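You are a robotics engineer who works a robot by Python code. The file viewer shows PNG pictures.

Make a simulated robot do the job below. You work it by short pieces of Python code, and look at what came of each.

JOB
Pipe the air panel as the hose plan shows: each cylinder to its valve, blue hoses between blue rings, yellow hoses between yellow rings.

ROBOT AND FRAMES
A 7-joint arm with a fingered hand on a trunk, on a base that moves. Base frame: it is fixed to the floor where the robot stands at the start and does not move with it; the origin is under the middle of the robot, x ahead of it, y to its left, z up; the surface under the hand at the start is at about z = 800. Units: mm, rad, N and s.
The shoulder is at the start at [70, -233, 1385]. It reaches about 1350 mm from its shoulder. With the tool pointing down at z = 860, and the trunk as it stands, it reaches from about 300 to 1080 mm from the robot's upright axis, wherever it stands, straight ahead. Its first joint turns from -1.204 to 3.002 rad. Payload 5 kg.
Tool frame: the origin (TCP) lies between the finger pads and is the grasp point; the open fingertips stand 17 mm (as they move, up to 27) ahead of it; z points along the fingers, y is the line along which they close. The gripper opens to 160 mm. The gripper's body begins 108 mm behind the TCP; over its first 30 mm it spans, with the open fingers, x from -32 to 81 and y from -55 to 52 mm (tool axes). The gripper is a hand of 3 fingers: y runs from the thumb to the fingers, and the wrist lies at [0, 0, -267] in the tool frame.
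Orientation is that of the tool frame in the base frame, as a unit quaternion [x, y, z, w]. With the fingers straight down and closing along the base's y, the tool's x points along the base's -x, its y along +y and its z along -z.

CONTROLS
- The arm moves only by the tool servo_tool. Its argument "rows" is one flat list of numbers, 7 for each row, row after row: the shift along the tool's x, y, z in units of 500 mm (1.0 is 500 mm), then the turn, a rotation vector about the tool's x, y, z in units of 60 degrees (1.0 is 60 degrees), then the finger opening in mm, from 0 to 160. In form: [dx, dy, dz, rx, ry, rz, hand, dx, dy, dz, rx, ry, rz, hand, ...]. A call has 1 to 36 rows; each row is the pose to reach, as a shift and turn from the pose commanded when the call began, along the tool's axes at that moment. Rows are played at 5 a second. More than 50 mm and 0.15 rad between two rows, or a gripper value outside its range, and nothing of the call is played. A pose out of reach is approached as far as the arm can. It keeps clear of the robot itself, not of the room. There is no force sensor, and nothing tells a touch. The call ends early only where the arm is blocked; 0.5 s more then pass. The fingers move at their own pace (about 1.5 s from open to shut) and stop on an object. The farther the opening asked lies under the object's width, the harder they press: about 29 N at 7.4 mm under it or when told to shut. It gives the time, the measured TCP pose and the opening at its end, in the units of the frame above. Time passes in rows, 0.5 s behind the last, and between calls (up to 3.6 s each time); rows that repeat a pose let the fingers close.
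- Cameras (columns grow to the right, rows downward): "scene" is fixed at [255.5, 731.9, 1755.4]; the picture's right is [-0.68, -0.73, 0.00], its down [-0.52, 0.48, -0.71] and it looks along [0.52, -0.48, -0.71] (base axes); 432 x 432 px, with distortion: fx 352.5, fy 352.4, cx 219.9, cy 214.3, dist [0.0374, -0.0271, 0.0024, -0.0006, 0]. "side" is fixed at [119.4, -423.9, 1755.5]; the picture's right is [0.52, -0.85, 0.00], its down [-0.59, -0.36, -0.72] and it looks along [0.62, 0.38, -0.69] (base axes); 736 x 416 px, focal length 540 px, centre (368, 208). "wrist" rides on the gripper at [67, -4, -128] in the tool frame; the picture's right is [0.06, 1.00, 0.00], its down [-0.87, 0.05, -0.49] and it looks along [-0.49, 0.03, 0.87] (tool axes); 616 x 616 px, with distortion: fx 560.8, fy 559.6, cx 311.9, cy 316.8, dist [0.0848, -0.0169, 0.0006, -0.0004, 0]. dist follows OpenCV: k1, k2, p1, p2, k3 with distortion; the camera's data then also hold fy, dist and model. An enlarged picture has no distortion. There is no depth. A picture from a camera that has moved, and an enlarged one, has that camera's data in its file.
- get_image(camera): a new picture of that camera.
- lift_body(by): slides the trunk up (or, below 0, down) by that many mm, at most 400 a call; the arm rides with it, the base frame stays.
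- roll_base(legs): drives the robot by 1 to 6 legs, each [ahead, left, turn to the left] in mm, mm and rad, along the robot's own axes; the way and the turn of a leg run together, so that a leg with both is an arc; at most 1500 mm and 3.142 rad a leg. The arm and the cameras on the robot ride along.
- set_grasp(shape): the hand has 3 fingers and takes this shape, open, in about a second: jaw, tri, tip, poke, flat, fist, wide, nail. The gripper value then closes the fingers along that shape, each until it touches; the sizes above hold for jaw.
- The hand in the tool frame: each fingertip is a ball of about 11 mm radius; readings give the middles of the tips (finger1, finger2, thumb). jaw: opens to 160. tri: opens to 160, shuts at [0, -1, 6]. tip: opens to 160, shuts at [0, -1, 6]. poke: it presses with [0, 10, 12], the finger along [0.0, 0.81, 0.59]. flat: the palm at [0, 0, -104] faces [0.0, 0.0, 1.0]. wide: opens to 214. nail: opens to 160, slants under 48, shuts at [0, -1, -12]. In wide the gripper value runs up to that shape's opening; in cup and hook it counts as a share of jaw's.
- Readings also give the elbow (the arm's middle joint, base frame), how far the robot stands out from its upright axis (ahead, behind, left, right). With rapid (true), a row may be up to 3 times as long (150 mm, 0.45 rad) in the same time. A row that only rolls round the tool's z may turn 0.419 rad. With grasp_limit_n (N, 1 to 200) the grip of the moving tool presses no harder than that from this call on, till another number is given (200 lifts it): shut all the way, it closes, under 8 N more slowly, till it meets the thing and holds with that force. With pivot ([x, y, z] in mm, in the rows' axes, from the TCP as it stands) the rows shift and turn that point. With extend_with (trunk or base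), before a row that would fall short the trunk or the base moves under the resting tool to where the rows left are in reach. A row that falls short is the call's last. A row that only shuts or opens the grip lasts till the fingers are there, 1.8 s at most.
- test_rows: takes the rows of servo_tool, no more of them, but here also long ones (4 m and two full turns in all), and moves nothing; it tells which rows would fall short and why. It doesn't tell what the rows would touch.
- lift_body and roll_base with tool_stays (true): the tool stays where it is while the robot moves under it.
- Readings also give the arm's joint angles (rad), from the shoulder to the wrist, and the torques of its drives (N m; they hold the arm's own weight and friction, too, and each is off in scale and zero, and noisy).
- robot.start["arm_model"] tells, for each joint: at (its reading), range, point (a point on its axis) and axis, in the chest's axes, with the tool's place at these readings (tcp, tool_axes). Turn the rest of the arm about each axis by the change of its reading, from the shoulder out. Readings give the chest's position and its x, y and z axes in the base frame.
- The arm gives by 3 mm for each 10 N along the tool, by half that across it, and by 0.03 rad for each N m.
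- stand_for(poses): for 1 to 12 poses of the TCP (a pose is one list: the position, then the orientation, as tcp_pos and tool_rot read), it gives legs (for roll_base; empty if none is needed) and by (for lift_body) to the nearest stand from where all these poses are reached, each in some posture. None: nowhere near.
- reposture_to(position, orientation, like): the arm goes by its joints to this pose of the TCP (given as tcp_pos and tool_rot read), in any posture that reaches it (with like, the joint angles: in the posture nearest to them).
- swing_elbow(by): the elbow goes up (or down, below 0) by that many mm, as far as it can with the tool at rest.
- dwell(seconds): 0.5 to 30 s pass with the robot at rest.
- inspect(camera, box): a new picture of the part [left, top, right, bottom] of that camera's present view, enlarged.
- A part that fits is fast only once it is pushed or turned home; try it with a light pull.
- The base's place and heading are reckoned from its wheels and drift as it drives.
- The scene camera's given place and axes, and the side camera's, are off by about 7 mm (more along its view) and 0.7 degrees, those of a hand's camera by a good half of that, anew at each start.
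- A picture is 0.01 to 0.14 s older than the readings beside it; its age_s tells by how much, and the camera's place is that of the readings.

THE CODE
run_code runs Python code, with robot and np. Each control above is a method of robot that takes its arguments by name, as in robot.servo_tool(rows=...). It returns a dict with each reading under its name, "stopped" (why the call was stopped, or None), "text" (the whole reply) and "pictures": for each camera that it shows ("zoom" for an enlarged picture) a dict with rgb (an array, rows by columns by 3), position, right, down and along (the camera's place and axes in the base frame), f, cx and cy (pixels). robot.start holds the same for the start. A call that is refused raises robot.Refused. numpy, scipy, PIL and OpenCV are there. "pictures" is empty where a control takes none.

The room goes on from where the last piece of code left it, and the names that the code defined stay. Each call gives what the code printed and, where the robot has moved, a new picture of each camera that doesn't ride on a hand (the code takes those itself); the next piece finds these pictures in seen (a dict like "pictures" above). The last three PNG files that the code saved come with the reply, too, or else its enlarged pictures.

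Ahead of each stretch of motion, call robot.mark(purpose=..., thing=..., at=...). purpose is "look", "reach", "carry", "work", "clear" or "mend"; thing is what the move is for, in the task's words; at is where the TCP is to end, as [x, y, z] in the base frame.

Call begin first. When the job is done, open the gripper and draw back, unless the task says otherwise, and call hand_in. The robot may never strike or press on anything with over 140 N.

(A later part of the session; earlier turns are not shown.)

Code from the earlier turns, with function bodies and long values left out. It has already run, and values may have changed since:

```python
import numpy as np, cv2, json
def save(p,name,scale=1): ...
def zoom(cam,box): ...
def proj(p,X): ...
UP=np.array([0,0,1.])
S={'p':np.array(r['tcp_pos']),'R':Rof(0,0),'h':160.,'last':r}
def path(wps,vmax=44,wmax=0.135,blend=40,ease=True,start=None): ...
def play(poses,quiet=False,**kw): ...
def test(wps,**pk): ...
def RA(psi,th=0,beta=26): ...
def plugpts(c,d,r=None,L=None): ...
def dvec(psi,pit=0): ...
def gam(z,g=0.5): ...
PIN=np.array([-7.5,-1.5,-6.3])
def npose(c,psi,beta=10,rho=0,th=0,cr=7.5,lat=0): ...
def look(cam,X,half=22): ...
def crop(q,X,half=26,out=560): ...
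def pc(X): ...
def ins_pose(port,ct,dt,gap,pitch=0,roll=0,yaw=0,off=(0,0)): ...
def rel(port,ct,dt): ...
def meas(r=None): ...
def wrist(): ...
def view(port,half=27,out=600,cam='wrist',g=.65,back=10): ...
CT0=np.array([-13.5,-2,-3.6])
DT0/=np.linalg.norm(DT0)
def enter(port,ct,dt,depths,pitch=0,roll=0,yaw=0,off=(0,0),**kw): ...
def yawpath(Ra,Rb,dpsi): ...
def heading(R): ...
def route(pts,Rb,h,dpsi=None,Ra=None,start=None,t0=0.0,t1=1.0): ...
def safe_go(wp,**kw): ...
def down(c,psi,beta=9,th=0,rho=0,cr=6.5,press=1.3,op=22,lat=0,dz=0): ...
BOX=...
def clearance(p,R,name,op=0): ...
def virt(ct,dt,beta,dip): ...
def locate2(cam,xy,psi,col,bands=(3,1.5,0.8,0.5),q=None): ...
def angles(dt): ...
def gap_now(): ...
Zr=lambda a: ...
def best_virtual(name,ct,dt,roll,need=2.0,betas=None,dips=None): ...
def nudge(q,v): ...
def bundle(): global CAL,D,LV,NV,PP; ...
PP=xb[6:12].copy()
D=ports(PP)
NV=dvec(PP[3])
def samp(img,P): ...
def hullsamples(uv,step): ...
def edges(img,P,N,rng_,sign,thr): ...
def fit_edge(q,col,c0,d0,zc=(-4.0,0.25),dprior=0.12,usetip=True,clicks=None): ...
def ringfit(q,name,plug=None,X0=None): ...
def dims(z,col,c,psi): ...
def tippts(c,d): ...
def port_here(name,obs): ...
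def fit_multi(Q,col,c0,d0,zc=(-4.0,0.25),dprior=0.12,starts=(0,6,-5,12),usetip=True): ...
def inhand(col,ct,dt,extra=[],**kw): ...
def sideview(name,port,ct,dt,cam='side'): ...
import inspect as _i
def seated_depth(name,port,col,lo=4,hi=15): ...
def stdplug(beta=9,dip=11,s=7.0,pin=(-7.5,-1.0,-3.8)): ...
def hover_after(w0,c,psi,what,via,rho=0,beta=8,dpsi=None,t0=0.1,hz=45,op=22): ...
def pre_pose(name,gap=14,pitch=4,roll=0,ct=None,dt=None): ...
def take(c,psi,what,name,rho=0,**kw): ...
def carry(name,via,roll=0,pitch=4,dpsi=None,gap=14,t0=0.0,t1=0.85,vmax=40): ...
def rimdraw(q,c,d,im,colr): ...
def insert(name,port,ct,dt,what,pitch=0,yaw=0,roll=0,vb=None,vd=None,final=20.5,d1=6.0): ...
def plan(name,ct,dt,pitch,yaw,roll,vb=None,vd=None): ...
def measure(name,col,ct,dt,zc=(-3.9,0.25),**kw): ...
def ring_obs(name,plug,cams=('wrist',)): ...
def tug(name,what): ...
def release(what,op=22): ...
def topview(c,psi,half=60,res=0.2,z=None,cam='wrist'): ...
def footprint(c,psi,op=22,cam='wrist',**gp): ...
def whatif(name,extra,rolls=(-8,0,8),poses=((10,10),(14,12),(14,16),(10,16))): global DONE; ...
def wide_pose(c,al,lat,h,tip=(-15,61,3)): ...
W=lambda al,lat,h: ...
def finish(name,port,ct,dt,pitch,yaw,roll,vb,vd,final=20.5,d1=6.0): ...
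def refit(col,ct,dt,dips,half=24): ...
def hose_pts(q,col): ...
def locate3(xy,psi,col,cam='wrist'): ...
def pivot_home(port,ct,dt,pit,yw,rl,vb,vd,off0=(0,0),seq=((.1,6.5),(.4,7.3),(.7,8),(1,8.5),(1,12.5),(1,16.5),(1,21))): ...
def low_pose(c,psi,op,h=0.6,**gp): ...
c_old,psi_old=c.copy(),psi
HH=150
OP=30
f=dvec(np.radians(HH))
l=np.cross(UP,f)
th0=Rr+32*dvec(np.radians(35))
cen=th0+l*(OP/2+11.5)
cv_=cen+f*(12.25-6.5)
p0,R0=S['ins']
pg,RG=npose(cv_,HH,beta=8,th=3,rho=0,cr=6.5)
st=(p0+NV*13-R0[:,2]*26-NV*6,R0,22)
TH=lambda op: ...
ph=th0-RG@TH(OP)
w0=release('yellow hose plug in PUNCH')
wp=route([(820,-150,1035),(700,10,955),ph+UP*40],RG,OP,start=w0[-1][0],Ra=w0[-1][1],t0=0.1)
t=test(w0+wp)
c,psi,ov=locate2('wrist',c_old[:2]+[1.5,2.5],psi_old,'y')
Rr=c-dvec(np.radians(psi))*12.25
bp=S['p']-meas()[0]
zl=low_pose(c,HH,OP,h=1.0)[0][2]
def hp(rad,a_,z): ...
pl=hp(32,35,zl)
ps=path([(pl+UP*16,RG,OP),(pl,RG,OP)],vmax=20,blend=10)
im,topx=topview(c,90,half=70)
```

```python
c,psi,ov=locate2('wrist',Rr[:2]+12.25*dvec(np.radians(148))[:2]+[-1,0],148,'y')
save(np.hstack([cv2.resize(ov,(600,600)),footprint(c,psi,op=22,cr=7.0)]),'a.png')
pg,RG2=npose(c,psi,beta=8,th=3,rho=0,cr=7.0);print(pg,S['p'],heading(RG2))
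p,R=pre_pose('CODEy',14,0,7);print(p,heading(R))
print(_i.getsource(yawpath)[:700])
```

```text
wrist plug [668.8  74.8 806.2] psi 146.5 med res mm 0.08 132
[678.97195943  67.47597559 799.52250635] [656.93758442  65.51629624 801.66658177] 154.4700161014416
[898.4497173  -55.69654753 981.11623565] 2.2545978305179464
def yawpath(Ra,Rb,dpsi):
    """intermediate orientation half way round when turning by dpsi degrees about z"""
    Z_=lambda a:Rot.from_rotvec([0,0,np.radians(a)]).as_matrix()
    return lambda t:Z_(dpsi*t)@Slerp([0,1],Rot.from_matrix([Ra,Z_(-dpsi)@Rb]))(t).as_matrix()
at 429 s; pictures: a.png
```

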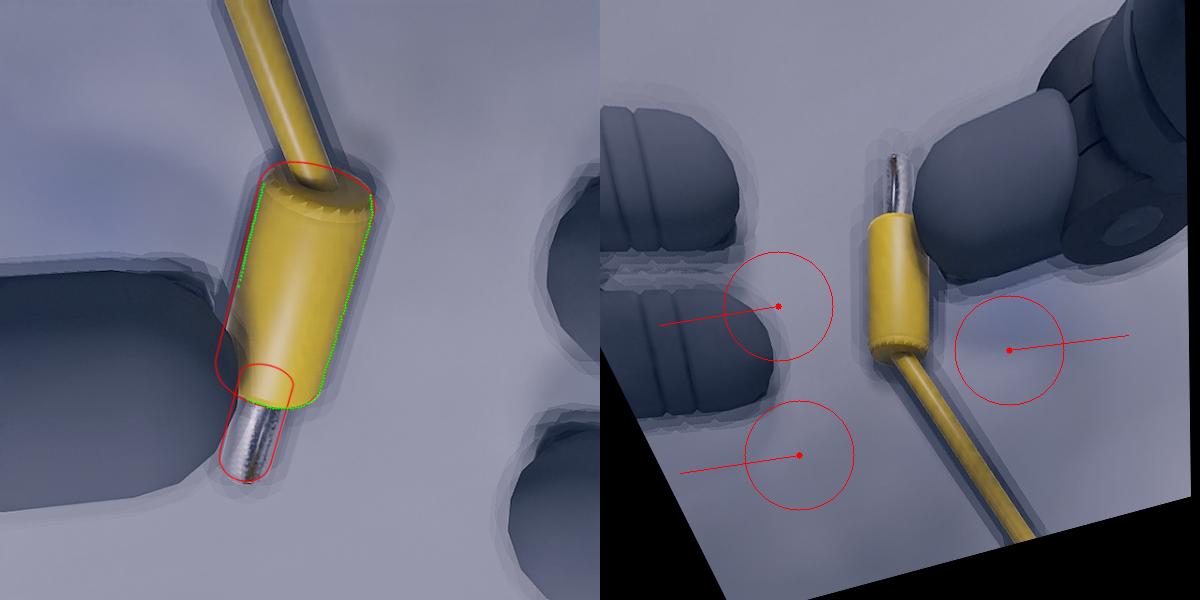

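```python
what='free plug of the yellow hose from V1'
robot.mark(purpose='reach',thing=what,at=pg.round().tolist())
take(c,psi,'yellow hose plug to CODE','CODEy',rho=0,cr=6.6)
save(gam(wrist(),.7),'b.png')
```

```text
t 431.4 rows 7 tcp [679.4  65.7 799.7] err [-0.4  0.5  0.1] [ 0.0011 -0.0012 -0.004 ] w 0.0 stopped None
  q [1.374, 0.712, -2.131, 1.848, -0.929, -0.276, -1.616] tips [[14.9, 6.3, -12.5], [-15.4, 10.1, -10.3], [-0.1, -13.7, -13.8]]
pinch gap 23.8
gap after lift 23.8
at 433 s; pictures: scene, side, b.png
```

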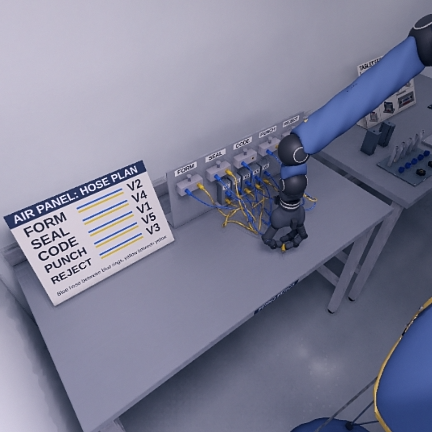

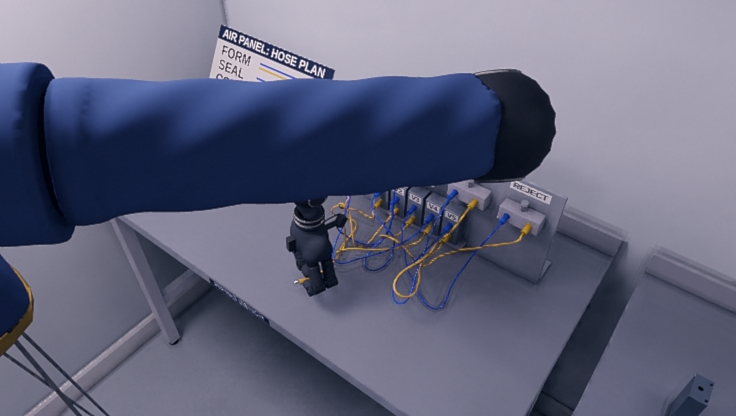

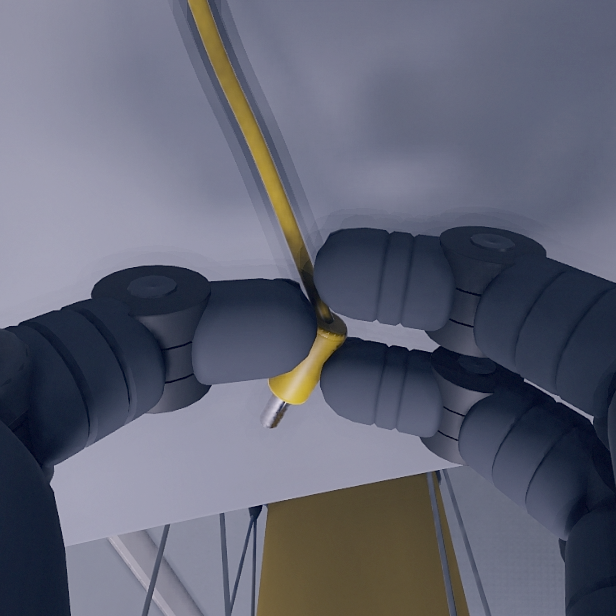

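```python
print(CT0,angles(DT0))
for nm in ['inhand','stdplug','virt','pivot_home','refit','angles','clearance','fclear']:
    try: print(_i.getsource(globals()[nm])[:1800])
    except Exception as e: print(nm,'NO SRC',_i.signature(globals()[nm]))
ct,dt,im,V=inhand('y',CT0,DT0,zc=(-3.9,0.25));print(ct,angles(dt));save(im,'a.png')
```

```text
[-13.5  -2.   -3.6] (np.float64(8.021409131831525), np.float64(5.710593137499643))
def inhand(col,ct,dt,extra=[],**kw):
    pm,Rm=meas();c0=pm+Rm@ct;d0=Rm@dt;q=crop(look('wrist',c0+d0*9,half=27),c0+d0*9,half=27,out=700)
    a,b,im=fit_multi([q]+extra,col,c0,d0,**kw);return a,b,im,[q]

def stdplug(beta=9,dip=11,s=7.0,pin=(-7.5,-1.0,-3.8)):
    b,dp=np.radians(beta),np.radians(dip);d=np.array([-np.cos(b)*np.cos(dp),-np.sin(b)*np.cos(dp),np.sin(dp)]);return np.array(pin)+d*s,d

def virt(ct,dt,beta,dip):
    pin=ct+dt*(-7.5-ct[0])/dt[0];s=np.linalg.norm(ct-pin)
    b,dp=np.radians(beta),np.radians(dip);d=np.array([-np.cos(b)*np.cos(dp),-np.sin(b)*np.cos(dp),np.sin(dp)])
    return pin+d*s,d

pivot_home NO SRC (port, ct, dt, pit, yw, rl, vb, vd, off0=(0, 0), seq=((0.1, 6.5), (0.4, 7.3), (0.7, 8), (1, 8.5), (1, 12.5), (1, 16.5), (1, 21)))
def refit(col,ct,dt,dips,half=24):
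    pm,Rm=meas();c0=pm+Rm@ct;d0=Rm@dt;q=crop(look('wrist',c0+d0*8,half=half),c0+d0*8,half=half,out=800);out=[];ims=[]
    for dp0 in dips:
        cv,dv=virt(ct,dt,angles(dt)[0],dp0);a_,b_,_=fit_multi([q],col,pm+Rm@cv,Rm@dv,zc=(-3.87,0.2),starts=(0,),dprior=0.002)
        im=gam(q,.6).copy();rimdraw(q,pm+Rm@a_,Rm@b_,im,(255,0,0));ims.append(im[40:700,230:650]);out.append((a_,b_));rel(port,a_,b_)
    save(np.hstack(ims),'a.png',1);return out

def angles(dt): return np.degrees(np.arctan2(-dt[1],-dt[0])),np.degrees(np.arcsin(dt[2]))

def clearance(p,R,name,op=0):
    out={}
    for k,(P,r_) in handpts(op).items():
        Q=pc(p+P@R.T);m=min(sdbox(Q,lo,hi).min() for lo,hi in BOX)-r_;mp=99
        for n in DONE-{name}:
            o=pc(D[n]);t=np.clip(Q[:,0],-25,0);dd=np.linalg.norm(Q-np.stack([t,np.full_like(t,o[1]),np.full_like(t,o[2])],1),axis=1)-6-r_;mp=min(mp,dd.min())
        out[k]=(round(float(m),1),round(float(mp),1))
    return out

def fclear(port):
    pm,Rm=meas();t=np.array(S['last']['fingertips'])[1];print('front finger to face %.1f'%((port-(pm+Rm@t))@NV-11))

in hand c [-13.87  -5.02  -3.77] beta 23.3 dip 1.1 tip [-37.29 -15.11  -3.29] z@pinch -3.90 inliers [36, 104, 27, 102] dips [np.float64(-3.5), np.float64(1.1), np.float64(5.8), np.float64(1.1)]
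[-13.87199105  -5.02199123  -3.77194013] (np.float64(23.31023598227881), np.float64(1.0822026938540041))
at 433 s; pictures: a.png
```

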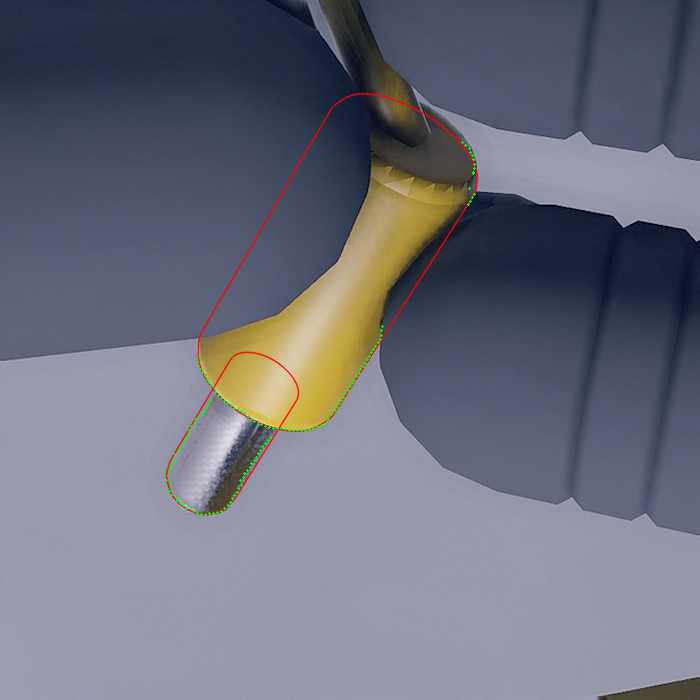

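```python
for rl in (0,7,12):
  for b in (23.3,28,20,16,13):
    cv,dv=virt(ct,dt,b,3)
    print(rl,b,clearance(*ins_pose(D['CODEy'],cv,dv,-13.25,roll=rl),'CODEy'))
print(BOX);print(pc(D['CODEy']),pc(D['CODEb']),pc(D['PUNCHb']))
```

```text
0 23.3 {'thumb': (2.8, 20.8), 'front': (6.7, 2.6), 'rear': (30.8, 26.3), 'palm': (42.4, 96.7), 'box': (57.3, 99.0), 'wrist': (80.5, 99.0)}
0 28 {'thumb': (1.4, 21.4), 'front': (7.9, 3.7), 'rear': (30.4, 29.0), 'palm': (40.9, 96.1), 'box': (57.8, 99.0), 'wrist': (80.4, 99.0)}
0 20 {'thumb': (4.4, 20.5), 'front': (5.8, 2.2), 'rear': (31.0, 24.3), 'palm': (43.6, 96.8), 'box': (57.1, 99.0), 'wrist': (80.5, 99.0)}
0 16 {'thumb': (6.7, 20.3), 'front': (4.7, 2.0), 'rear': (31.2, 22.0), 'palm': (45.1, 96.8), 'box': (56.9, 99.0), 'wrist': (80.5, 99.0)}
0 13 {'thumb': (8.7, 20.2), 'front': (4.0, 1.9), 'rear': (31.3, 20.2), 'palm': (46.4, 96.8), 'box': (56.8, 99.0), 'wrist': (80.5, 99.0)}
7 23.3 {'thumb': (-1.7, 15.1), 'front': (6.7, 7.4), 'rear': (30.8, 28.3), 'palm': (38.5, 88.0), 'box': (57.2, 99.0), 'wrist': (79.0, 99.0)}
7 28 {'thumb': (-4.3, 15.8), 'front': (7.9, 8.3), 'rear': (30.4, 30.9), 'palm': (37.0, 87.3), 'box': (57.9, 99.0), 'wrist': (78.8, 99.0)}
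7 20 {'thumb': (0.5, 14.8), 'front': (5.8, 7.1), 'rear': (31.0, 26.5), 'palm': (39.7, 88.5), 'box': (56.8, 99.0), 'wrist': (79.1, 99.0)}
7 16 {'thumb': (3.5, 14.5), 'front': (4.7, 6.9), 'rear': (31.2, 24.2), 'palm': (41.2, 89.3), 'box': (56.3, 99.0), 'wrist': (79.3, 99.0)}
7 13 {'thumb': (5.8, 14.4), 'front': (4.0, 6.8), 'rear': (31.3, 22.6), 'palm': (42.5, 90.0), 'box': (56.1, 99.0), 'wrist': (79.4, 99.0)}
12 23.3 {'thumb': (-3.5, 10.5), 'front': (6.7, 10.9), 'rear': (30.8, 29.8), 'palm': (35.1, 81.7), 'box': (56.0, 99.0), 'wrist': (76.7, 99.0)}
12 28 {'thumb': (-6.6, 11.3), 'front': (7.9, 11.6), 'rear': (30.4, 32.3), 'palm': (33.7, 81.1), 'box': (56.9, 99.0), 'wrist': (76.4, 99.0)}
12 20 {'thumb': (-0.9, 10.1), 'front': (5.8, 10.6), 'rear': (31.0, 28.1), 'palm': (36.3, 82.3), 'box': (55.5, 99.0), 'wrist': (76.9, 99.0)}
12 16 {'thumb': (2.4, 9.8), 'front': (4.7, 10.4), 'rear': (31.2, 26.0), 'palm': (38.0, 83.1), 'box': (54.9, 99.0), 'wrist': (77.2, 99.0)}
12 13 {'thumb': (5.0, 9.7), 'front': (4.0, 10.4), 'rear': (31.3, 24.4), 'palm': (39.3, 83.8), 'box': (54.5, 99.0), 'wrist': (77.3, 99.0)}
[(array([  0.,  76., -17.]), array([ 37., 116.,  85.])), (array([  0.,  28., -17.]), array([37., 68., 85.])), (array([  0., -20., -17.]), array([37., 20., 85.])), (array([  0., -68., -17.]), array([ 37., -28.,  85.])), (array([   0., -116.,  -17.]), array([ 37., -76.,  85.])), (array([  0., 197., 118.]), array([ 37., 283., 159.])), (array([  0.,  77., 118.]), array([ 37., 163., 159.])), (array([  0., -43., 118.]), array([ 37.,  43., 159.])), (array([   0., -163.,  118.]), array([ 37., -77., 159.])), (array([   0., -283.,  118.]), array([  37., -197.,  159.])), (array([  9., 231., 159.]), array([ 26., 249., 178.])), (array([  9., 111., 159.]), array([ 26., 129., 178.])), (array([  9.,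  -9., 159.]), array([ 26.,   9., 178.])), (array([   9., -129.,  159.]), array([  26., -111.,  178.])), (array([   9., -249.,  159.]), array([  26., -231.,  178.])), (array([  37., -310.,  -48.]), array([ 45., 310., 210.]))]
[ -0. -24. 138.] [  0.  24. 138.] [  0. -96. 138.]
at 433 s; pictures: none, as the robot has not moved
```

```python
cg,dg=virt(ct,dt,25,4)
p,R=ins_pose(D['CODEy'],cg,dg,14,pitch=2,roll=1,yaw=-3)
print(p,heading(R),heading(S['R']))
robot.mark(purpose='carry',thing='yellow hose plug to CODE',at=p.round().tolist())
wp=route([(712,42,900),(800,-35,990),p-NV*22+UP*4,p],R,0,t0=0.0,t1=0.8)
safe_go(wp,vmax=40,blend=40,grasp_limit_n=200);print('gap %.1f'%gap_now())
port,ct,dt,im=measure('CODEy','y',cg,dg)
save(im,'a.png');save(gam(wrist(),.7),'b.png')
```

```text
[897.49304111 -55.18143454 980.12290826] 16.97793184779539 154.4700161014416
every row is in reach
fingertips at the last pose, as now bent (base frame): [[879.0, -55.0, 992.0], [907.0, -42.0, 993.0], [899.0, -69.0, 994.0]]
t 437.1 rows 20 tcp [898.9 -56.1 980.5] err [ 1.4 -0.9  0.4] [-0.0049  0.0038  0.0011] w 0.0 stopped None
  q [1.468, 0.853, -1.792, 1.618, -1.173, -0.138, 0.452] tips [[15.6, -1.3, -15.5], [-14.7, 10.6, -9.3], [-0.3, -12.1, -12.2]]
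gap 22.7
in hand c [-13.12  -3.51  -3.74] beta 25.9 dip 1.6 tip [-36.04 -14.65  -3.01] z@pinch -3.91 inliers [108, 110, 101, 48] dips [np.float64(1.6), np.float64(1.6), np.float64(1.5), np.float64(4.4)]
in hand c [-13.15  -3.52  -3.73] beta 25.9 dip 1.8 tip [-36.09 -14.63  -2.93] z@pinch -3.93 inliers [114] dips [np.float64(1.8)]
in hand c [-13.16  -3.53  -3.72] beta 25.8 dip 1.9 tip [-36.11 -14.62  -2.89] z@pinch -3.92 inliers [113] dips [np.float64(1.9)]
in hand c [-13.13  -3.52  -3.74] beta 25.9 dip 1.7 tip [-36.07 -14.64  -3.  ] z@pinch -3.92 inliers [112] dips [np.float64(1.7)]
  rings [('CODEy', 180, [0.35, 0.88])] rejected []
port shift [-0.04  0.33  0.9 ] ct [-13.15  -3.52  -3.73] angles [25.9  1.8]
tip vs port: depth -15.3 left -0.01 up 0.53 | yaw -3.9 pitch 3.9
at 437 s; pictures: scene, side, a.png, b.png
```

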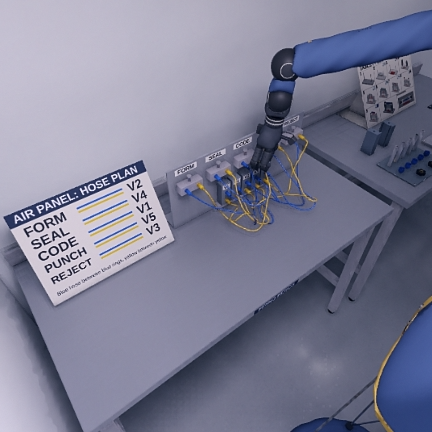

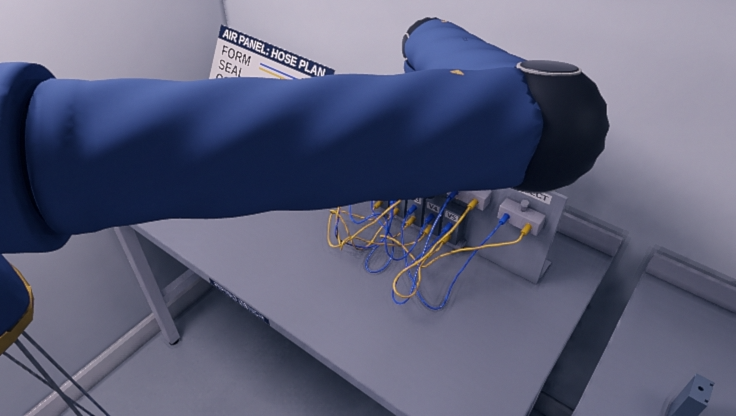

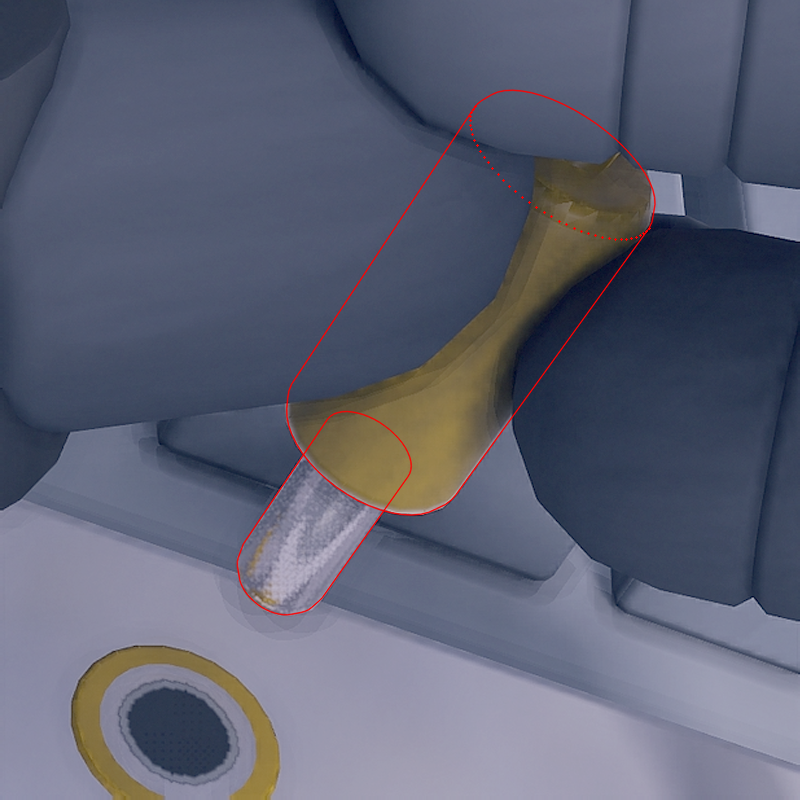

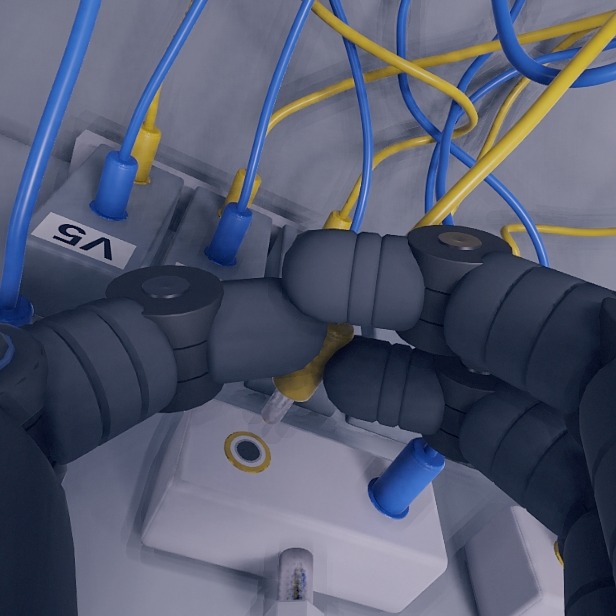

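```python
for rl in (0,2,4):
  for b,dp in ((25.9,2),(22,6),(22,10),(22,14),(20,12),(20,17)):
    cv,dv=virt(ct,dt,b,dp);cl=clearance(*ins_pose(D['CODEy'],cv,dv,-13.25,roll=rl),'CODEy')
    print(rl,b,dp,cl['thumb'],cl['front'],cl['palm'])
print('entry',clearance(*ins_pose(D['CODEy'],ct,dt,-6,pitch=4,yaw=-4,roll=2),'CODEy'))
import dis
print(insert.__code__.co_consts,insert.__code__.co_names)
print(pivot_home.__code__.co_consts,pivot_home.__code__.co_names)
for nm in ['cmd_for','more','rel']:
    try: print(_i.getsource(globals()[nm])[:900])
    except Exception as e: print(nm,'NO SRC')
```

```text
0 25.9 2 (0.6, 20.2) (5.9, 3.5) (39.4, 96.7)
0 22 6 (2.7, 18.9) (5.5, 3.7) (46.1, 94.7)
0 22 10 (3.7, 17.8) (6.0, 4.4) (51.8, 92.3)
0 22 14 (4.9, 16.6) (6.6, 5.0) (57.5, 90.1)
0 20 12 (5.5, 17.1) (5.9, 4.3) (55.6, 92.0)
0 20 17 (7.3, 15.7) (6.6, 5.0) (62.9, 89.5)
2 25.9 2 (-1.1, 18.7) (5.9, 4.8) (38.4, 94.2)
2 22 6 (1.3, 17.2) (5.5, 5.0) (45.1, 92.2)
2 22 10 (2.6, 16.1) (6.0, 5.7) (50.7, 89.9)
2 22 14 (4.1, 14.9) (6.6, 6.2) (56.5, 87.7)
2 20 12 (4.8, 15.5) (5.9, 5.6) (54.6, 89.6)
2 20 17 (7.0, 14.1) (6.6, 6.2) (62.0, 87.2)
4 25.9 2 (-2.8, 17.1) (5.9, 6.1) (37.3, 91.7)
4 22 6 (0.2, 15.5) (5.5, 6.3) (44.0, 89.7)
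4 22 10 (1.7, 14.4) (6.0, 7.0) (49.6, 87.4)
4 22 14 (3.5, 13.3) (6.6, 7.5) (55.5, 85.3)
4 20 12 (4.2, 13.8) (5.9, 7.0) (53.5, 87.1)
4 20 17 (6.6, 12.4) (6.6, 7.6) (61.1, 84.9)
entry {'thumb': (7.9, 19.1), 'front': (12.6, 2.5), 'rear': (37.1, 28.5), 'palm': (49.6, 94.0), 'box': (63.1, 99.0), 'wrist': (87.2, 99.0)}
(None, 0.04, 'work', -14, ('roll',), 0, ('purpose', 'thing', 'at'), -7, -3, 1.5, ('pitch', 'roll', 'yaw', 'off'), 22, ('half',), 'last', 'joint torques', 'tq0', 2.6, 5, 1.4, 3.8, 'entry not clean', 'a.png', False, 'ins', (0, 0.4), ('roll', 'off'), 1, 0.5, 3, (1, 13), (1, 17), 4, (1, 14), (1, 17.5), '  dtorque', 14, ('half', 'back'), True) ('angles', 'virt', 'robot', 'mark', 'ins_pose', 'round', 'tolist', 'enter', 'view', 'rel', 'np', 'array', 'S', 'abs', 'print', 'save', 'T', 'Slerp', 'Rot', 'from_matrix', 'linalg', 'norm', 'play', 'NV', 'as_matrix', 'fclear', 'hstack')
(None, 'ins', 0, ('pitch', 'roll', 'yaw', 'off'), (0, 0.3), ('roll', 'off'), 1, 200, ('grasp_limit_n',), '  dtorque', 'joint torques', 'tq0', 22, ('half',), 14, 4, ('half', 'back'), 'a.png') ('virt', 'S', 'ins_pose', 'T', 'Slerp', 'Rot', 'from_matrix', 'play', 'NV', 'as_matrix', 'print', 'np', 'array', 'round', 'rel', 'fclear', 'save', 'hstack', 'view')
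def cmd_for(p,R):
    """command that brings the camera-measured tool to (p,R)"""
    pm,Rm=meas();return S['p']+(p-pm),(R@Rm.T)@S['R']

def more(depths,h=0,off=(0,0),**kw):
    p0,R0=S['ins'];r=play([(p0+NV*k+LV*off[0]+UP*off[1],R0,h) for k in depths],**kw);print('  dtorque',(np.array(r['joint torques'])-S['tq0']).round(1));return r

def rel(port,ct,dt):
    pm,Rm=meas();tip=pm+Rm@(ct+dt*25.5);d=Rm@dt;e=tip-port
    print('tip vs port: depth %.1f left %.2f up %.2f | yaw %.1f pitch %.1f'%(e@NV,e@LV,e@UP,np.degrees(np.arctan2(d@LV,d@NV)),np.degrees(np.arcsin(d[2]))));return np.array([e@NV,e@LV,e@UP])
at 437 s; pictures: none, as the robot has not moved
```

```python
what='yellow hose plug in CODE'
pit,yw,rl=4,-4,1;off0=(0.04*yw,0.04*pit)
robot.mark(purpose='work',thing='push the yellow hose plug into CODE',at=ins_pose(port,ct,dt,-14,roll=rl)[0].round().tolist())
r=enter(port,ct,dt,(-8,-3.5,-0.5,1.5,3.5,5.5),pitch=pit,roll=rl,yaw=yw,off=off0)
e=rel(port,ct,dt)
pm,Rm=meas();q=crop(look('wrist',port-NV*10,half=22),port-NV*10,half=22,out=800);im=gam(q,.6).copy();rimdraw(q,pm+Rm@ct,Rm@dt,im,(255,0,0))
save(np.hstack([im,view(port,half=12,back=2,out=800)]),'a.png')
```

```text
t 438.8 rows 6 tcp [917.3 -57.3 980. ] err [-0.9 -0.2  0.3] [-0.0007  0.0039 -0.0013] w 0.0 stopped None
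  q [1.499, 0.822, -1.826, 1.571, -1.171, -0.113, 0.449] tips [[15.6, -1.3, -15.5], [-14.7, 10.6, -9.3], [0.7, -11.2, -11.8]]
  dtorque [ 3.2 -1.5  3.2 -3.5  0.3 -0.6 -0.1]
tip vs port: depth 5.1 left -0.06 up -0.37 | yaw -4.3 pitch 4.0
at 439 s; pictures: scene, side, a.png
```

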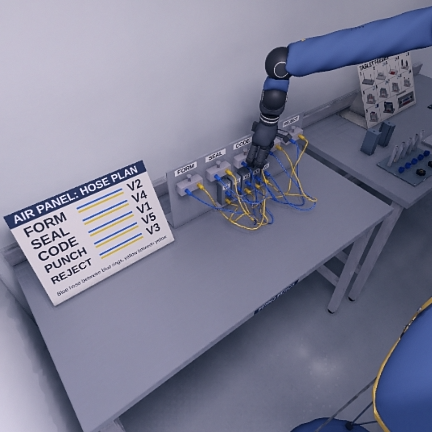

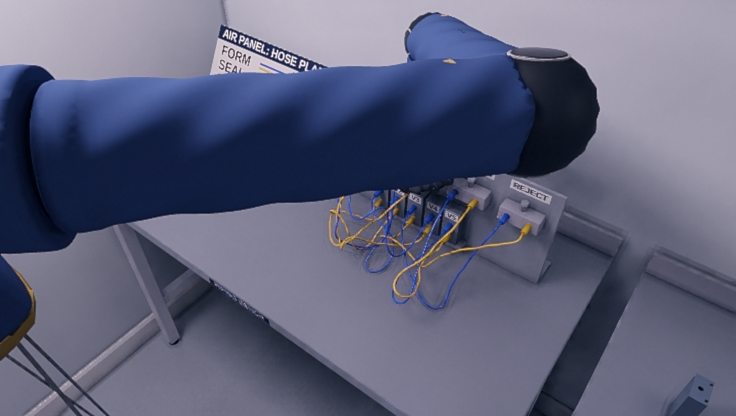

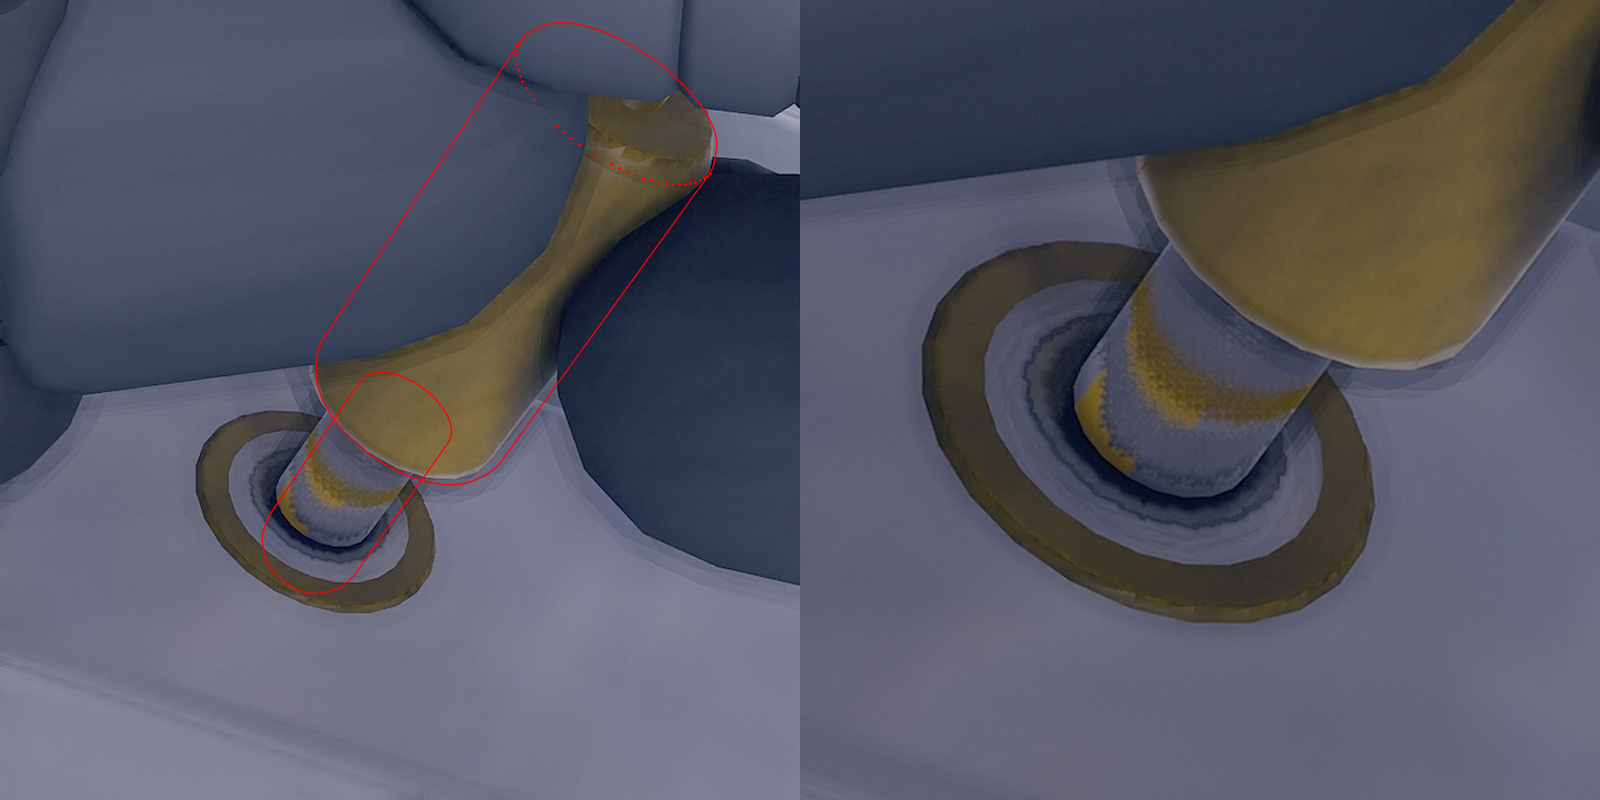

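```python
pivot_home(port,ct,dt,pit,yw,rl,22,12,off0=off0)
```

```text
t 440.6 rows 7 tcp [929.2 -59.4 980.3] err [-4.7  0.7 -0.9] [0.0057 0.0068 0.0081] w 0.0 stopped None
  q [1.466, 0.89, -1.796, 1.616, -1.044, -0.159, 0.405] tips [[15.3, 0.0, -15.2], [-14.9, 11.0, -8.9], [0.7, -11.2, -11.8]]
  dtorque [ 6.6  0.6 10.1 -7.4  2.6 -3.4 -0.1]
tip vs port: depth 16.6 left 1.26 up -0.94 | yaw 0.4 pitch -0.1
front finger to face 2.9
at 441 s; pictures: scene, side, a.png
```

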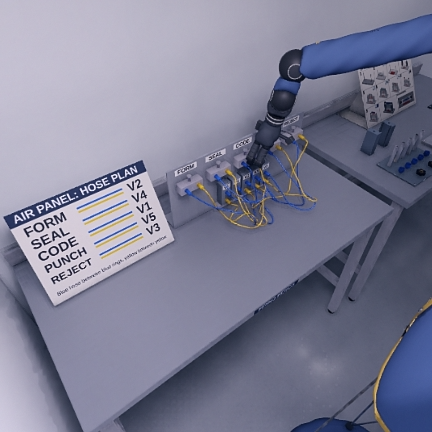

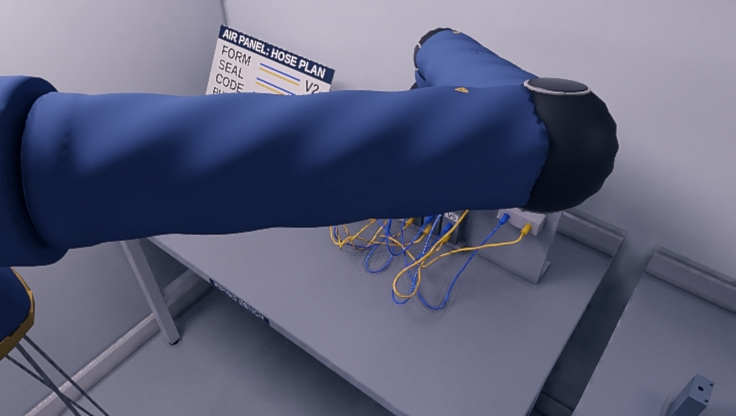

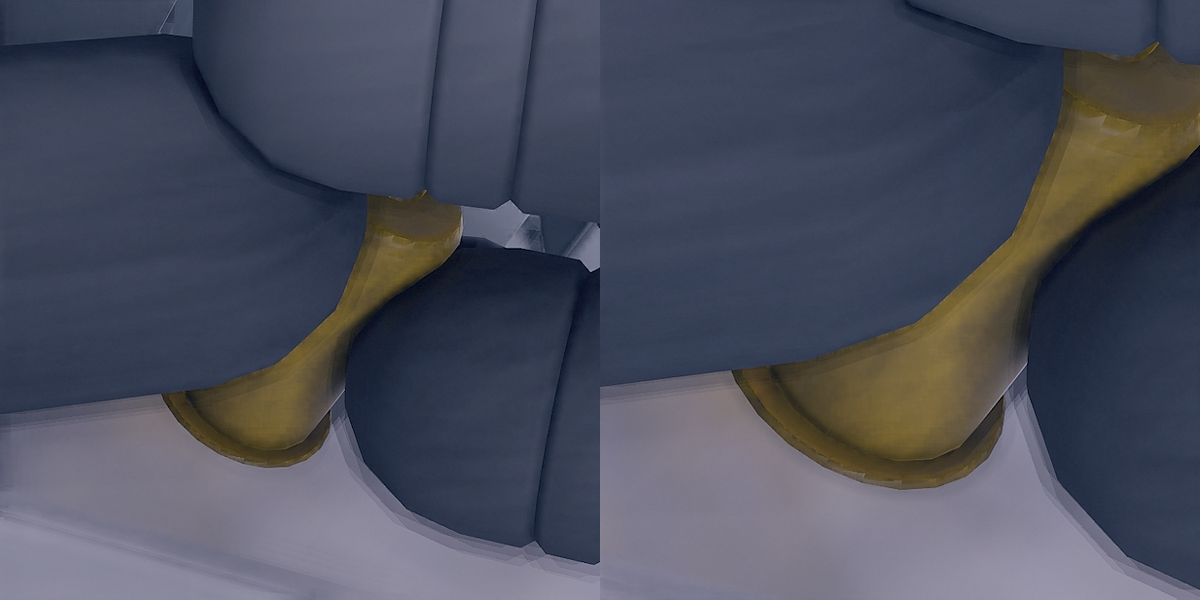

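```python
im=tug('CODEy',what);cv,dv=virt(ct,dt,22,12);rel(port,cv,dv);print(meas()[0]-S['p']);save(im,'a.png')
```

```text
dtorque [-2.7  0.4 -0.5  1.8 -1.1  1.6 -0.1]
tip vs port: depth 15.3 left 0.79 up -0.58 | yaw -0.1 pitch 0.2
[ 3.24487382 -0.04231077 -0.6124011 ]
at 441 s; pictures: scene, side, a.png
```

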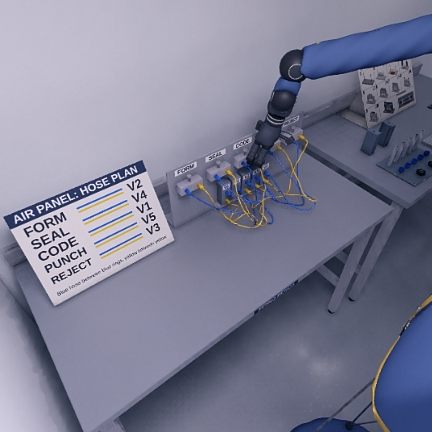

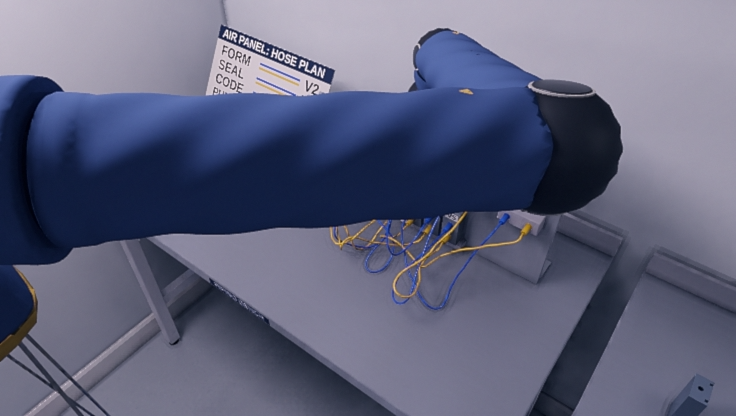

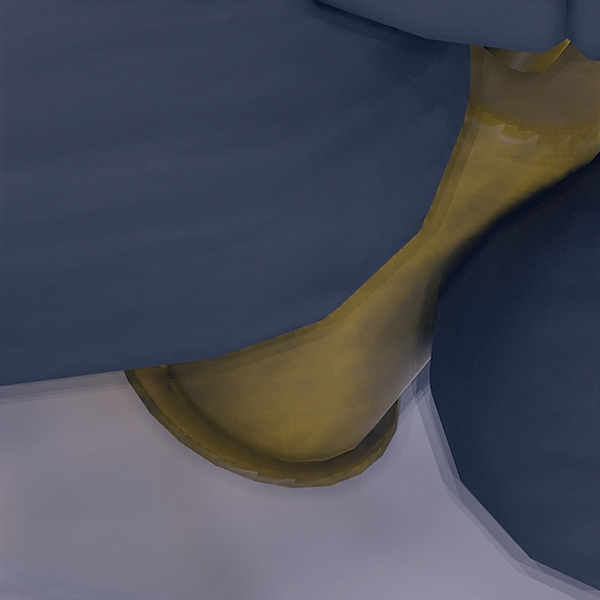

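```python
p0,R0=S['ins']
for op in (16,18,22): print(op,clearance(meas()[0],meas()[1],'CODEy',op=op))
w0=release(what,op=18)
pe=np.array([660,20,1040.]);Re=RA(0,0,0)
wp=w0+[(np.array([850,-55,1040.]),R0,30),(pe,Re,90)]
t=test(wp)
if 'fall short' in t['text']: raise RuntimeError('reach')
robot.mark(purpose='clear',thing='air panel',at=pe.round().tolist())
r=play(path(wp))
save(gam(wrist(),.7),'b.png')
```

```text
16 {'thumb': (-1.3, 12.6), 'front': (6.9, 2.2), 'rear': (34.1, 19.5), 'palm': (52.9, 89.3), 'box': (69.2, 99.0), 'wrist': (92.0, 99.0)}
18 {'thumb': (-1.7, 12.0), 'front': (7.2, 2.0), 'rear': (34.4, 19.4), 'palm': (52.9, 89.3), 'box': (69.2, 99.0), 'wrist': (92.0, 99.0)}
22 {'thumb': (-2.4, 10.8), 'front': (7.8, 1.4), 'rear': (35.0, 19.1), 'palm': (52.9, 89.3), 'box': (69.2, 99.0), 'wrist': (92.0, 99.0)}
every row is in reach
fingertips at the last pose, as now bent (base frame): [[644.0, 35.0, 1054.0], [674.0, 40.0, 1052.0], [659.0, -1.0, 1053.0]]
t 444.8 rows 9 tcp [ 659.3   20.5 1039.8] err [-0.7  0.5 -0.2] [-0.002 -0.002 -0.   ] w 89.2 stopped None
  q [1.59, 0.937, -1.873, 2.203, -1.333, -0.166, 1.248] tips [[15.0, 55.0, 6.1], [-15.0, 54.4, 6.0], [-0.2, -57.6, 4.8]]
at 445 s; pictures: scene, side, b.png
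```

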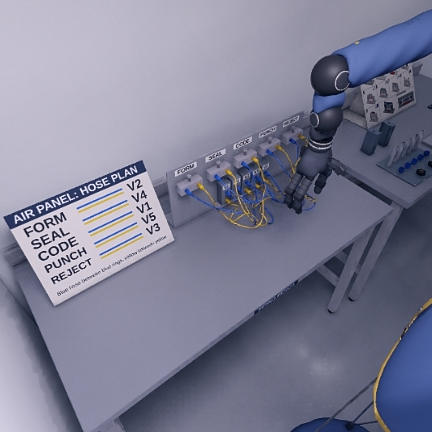

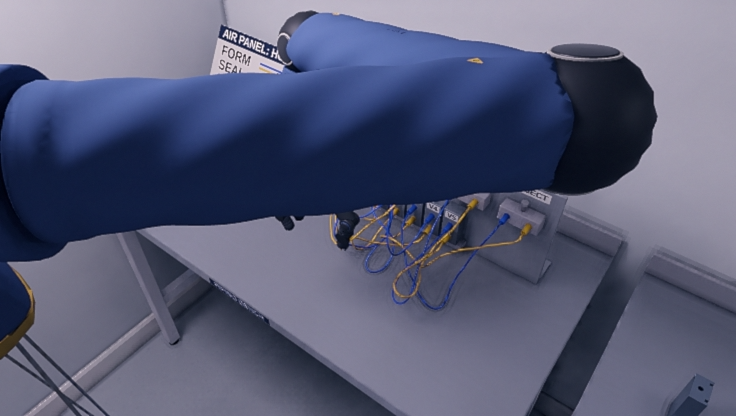

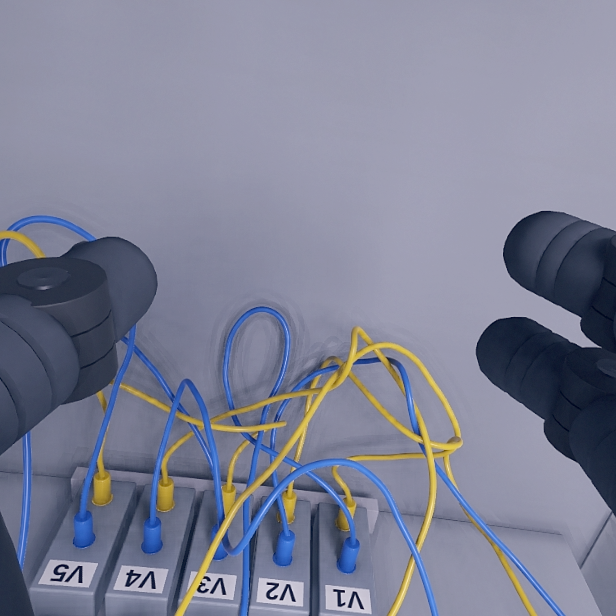

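```python
def tile(cam,n,out=300):
    X=D[n]-NV*8;q=crop(look(cam,X,half=26),X,half=26,out=out);im=gam(q,.65).copy()
    uv=proj(q,plugpts(D[n]-NV*12.25,NV)).astype(np.float32)
    cv2.putText(im,n,(4,18),0,.6,(255,60,60),2)
    e=proj(q,D[n]-NV*24.5);cv2.drawMarker(im,(int(e[0]),int(e[1])),(255,0,0),0,8,1)
    return im
cy=['FORM','SEAL','CODE','PUNCH','REJECT'];va=['V1','V2','V3','V4','V5']
save(np.vstack([np.hstack([tile('scene' if (n in cy[:3] or (n=='PUNCH' and k=='b')) else 'side',n+k) for n in cy]) for k in 'by']),'a.png')
save(np.vstack([np.hstack([tile('wrist',n+k)for n in va]) for k in 'by']),'b.png')
z1=zoom('scene',[160,110,320,270]);save(gam(z1,.75),'c.png',2 if z1['rgb'].shape[0]<600 else 1)
```

```text
at 445 s; pictures: a.png, b.png, c.png
```

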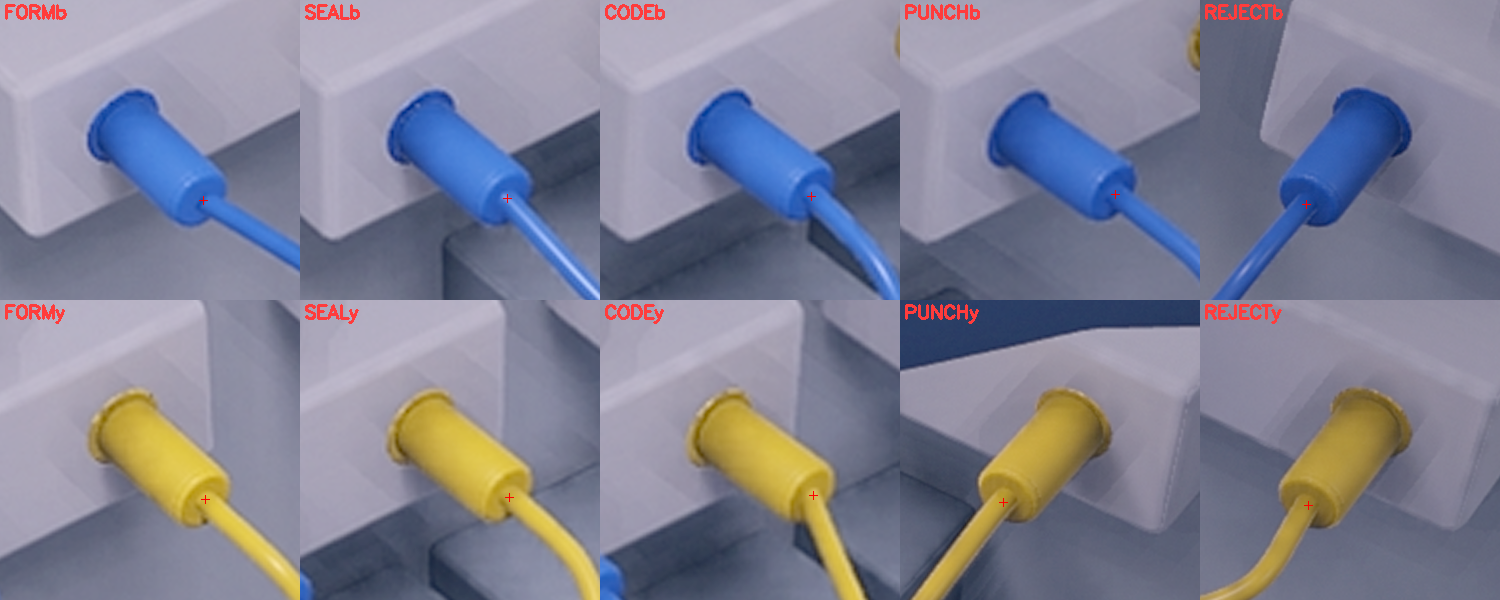

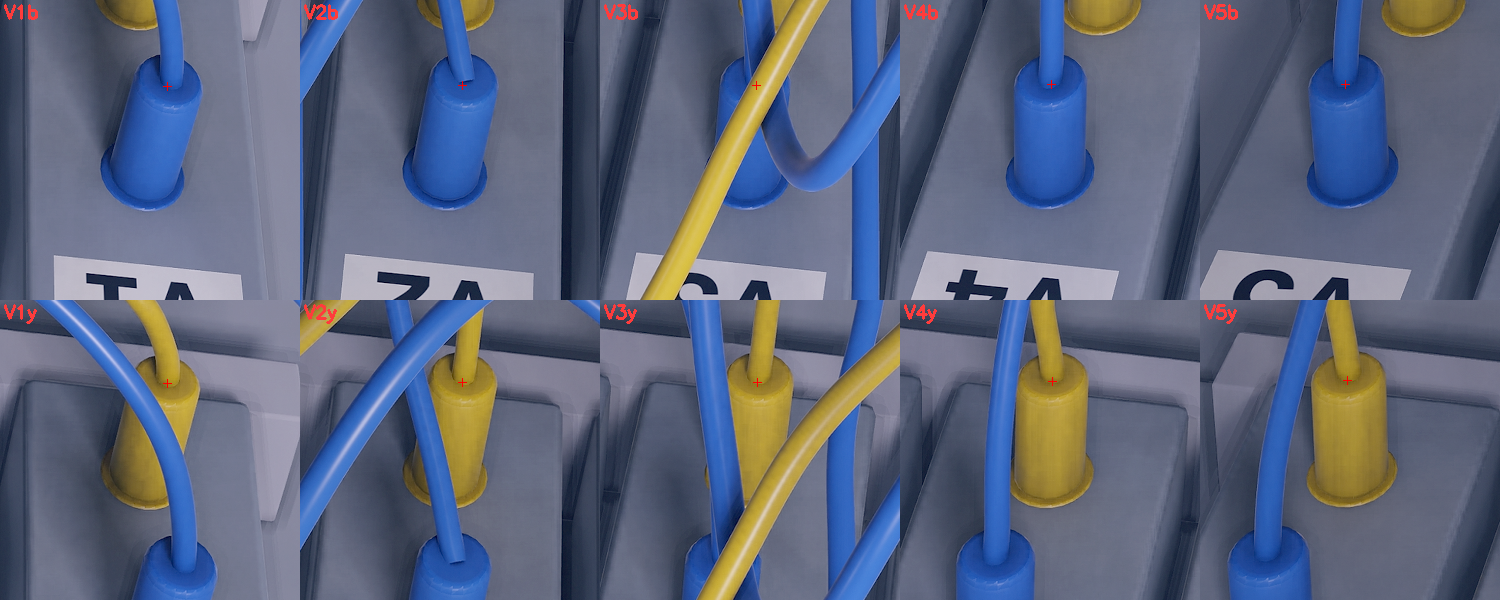

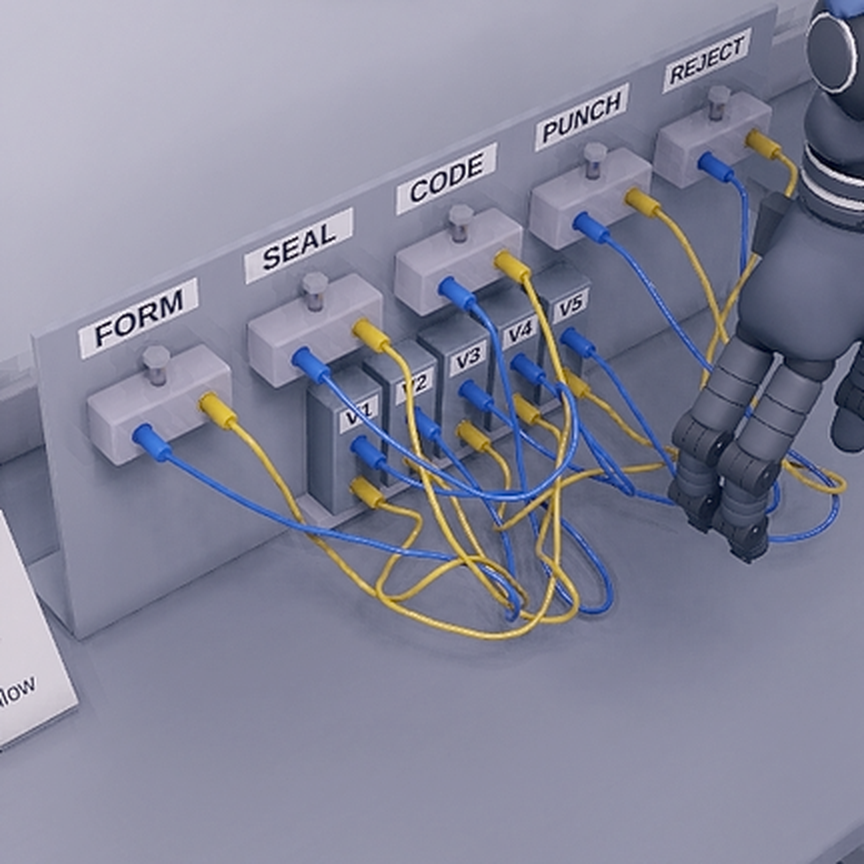

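```python
z=zoom('scene',[0,150,180,330]);save(gam(z,.8),'a.png',1.5)
def tiles(cam,box,nx,ny):
    l,t,r_,b=box;w=(r_-l)/nx;h=(b-t)/ny
    return np.vstack([np.hstack([gam(zoom(cam,[l+i*w,t+j*h,l+(i+1)*w,t+(j+1)*h]),.75) for i in range(nx)]) for j in range(ny)])
save(tiles('wrist',[0,205,616,616],3,2)[::-1,::-1],'b.png')
save(tiles('side',[320,180,568,320],2,2),'c.png')
```

```text
at 445 s; pictures: a.png, b.png, c.png
```

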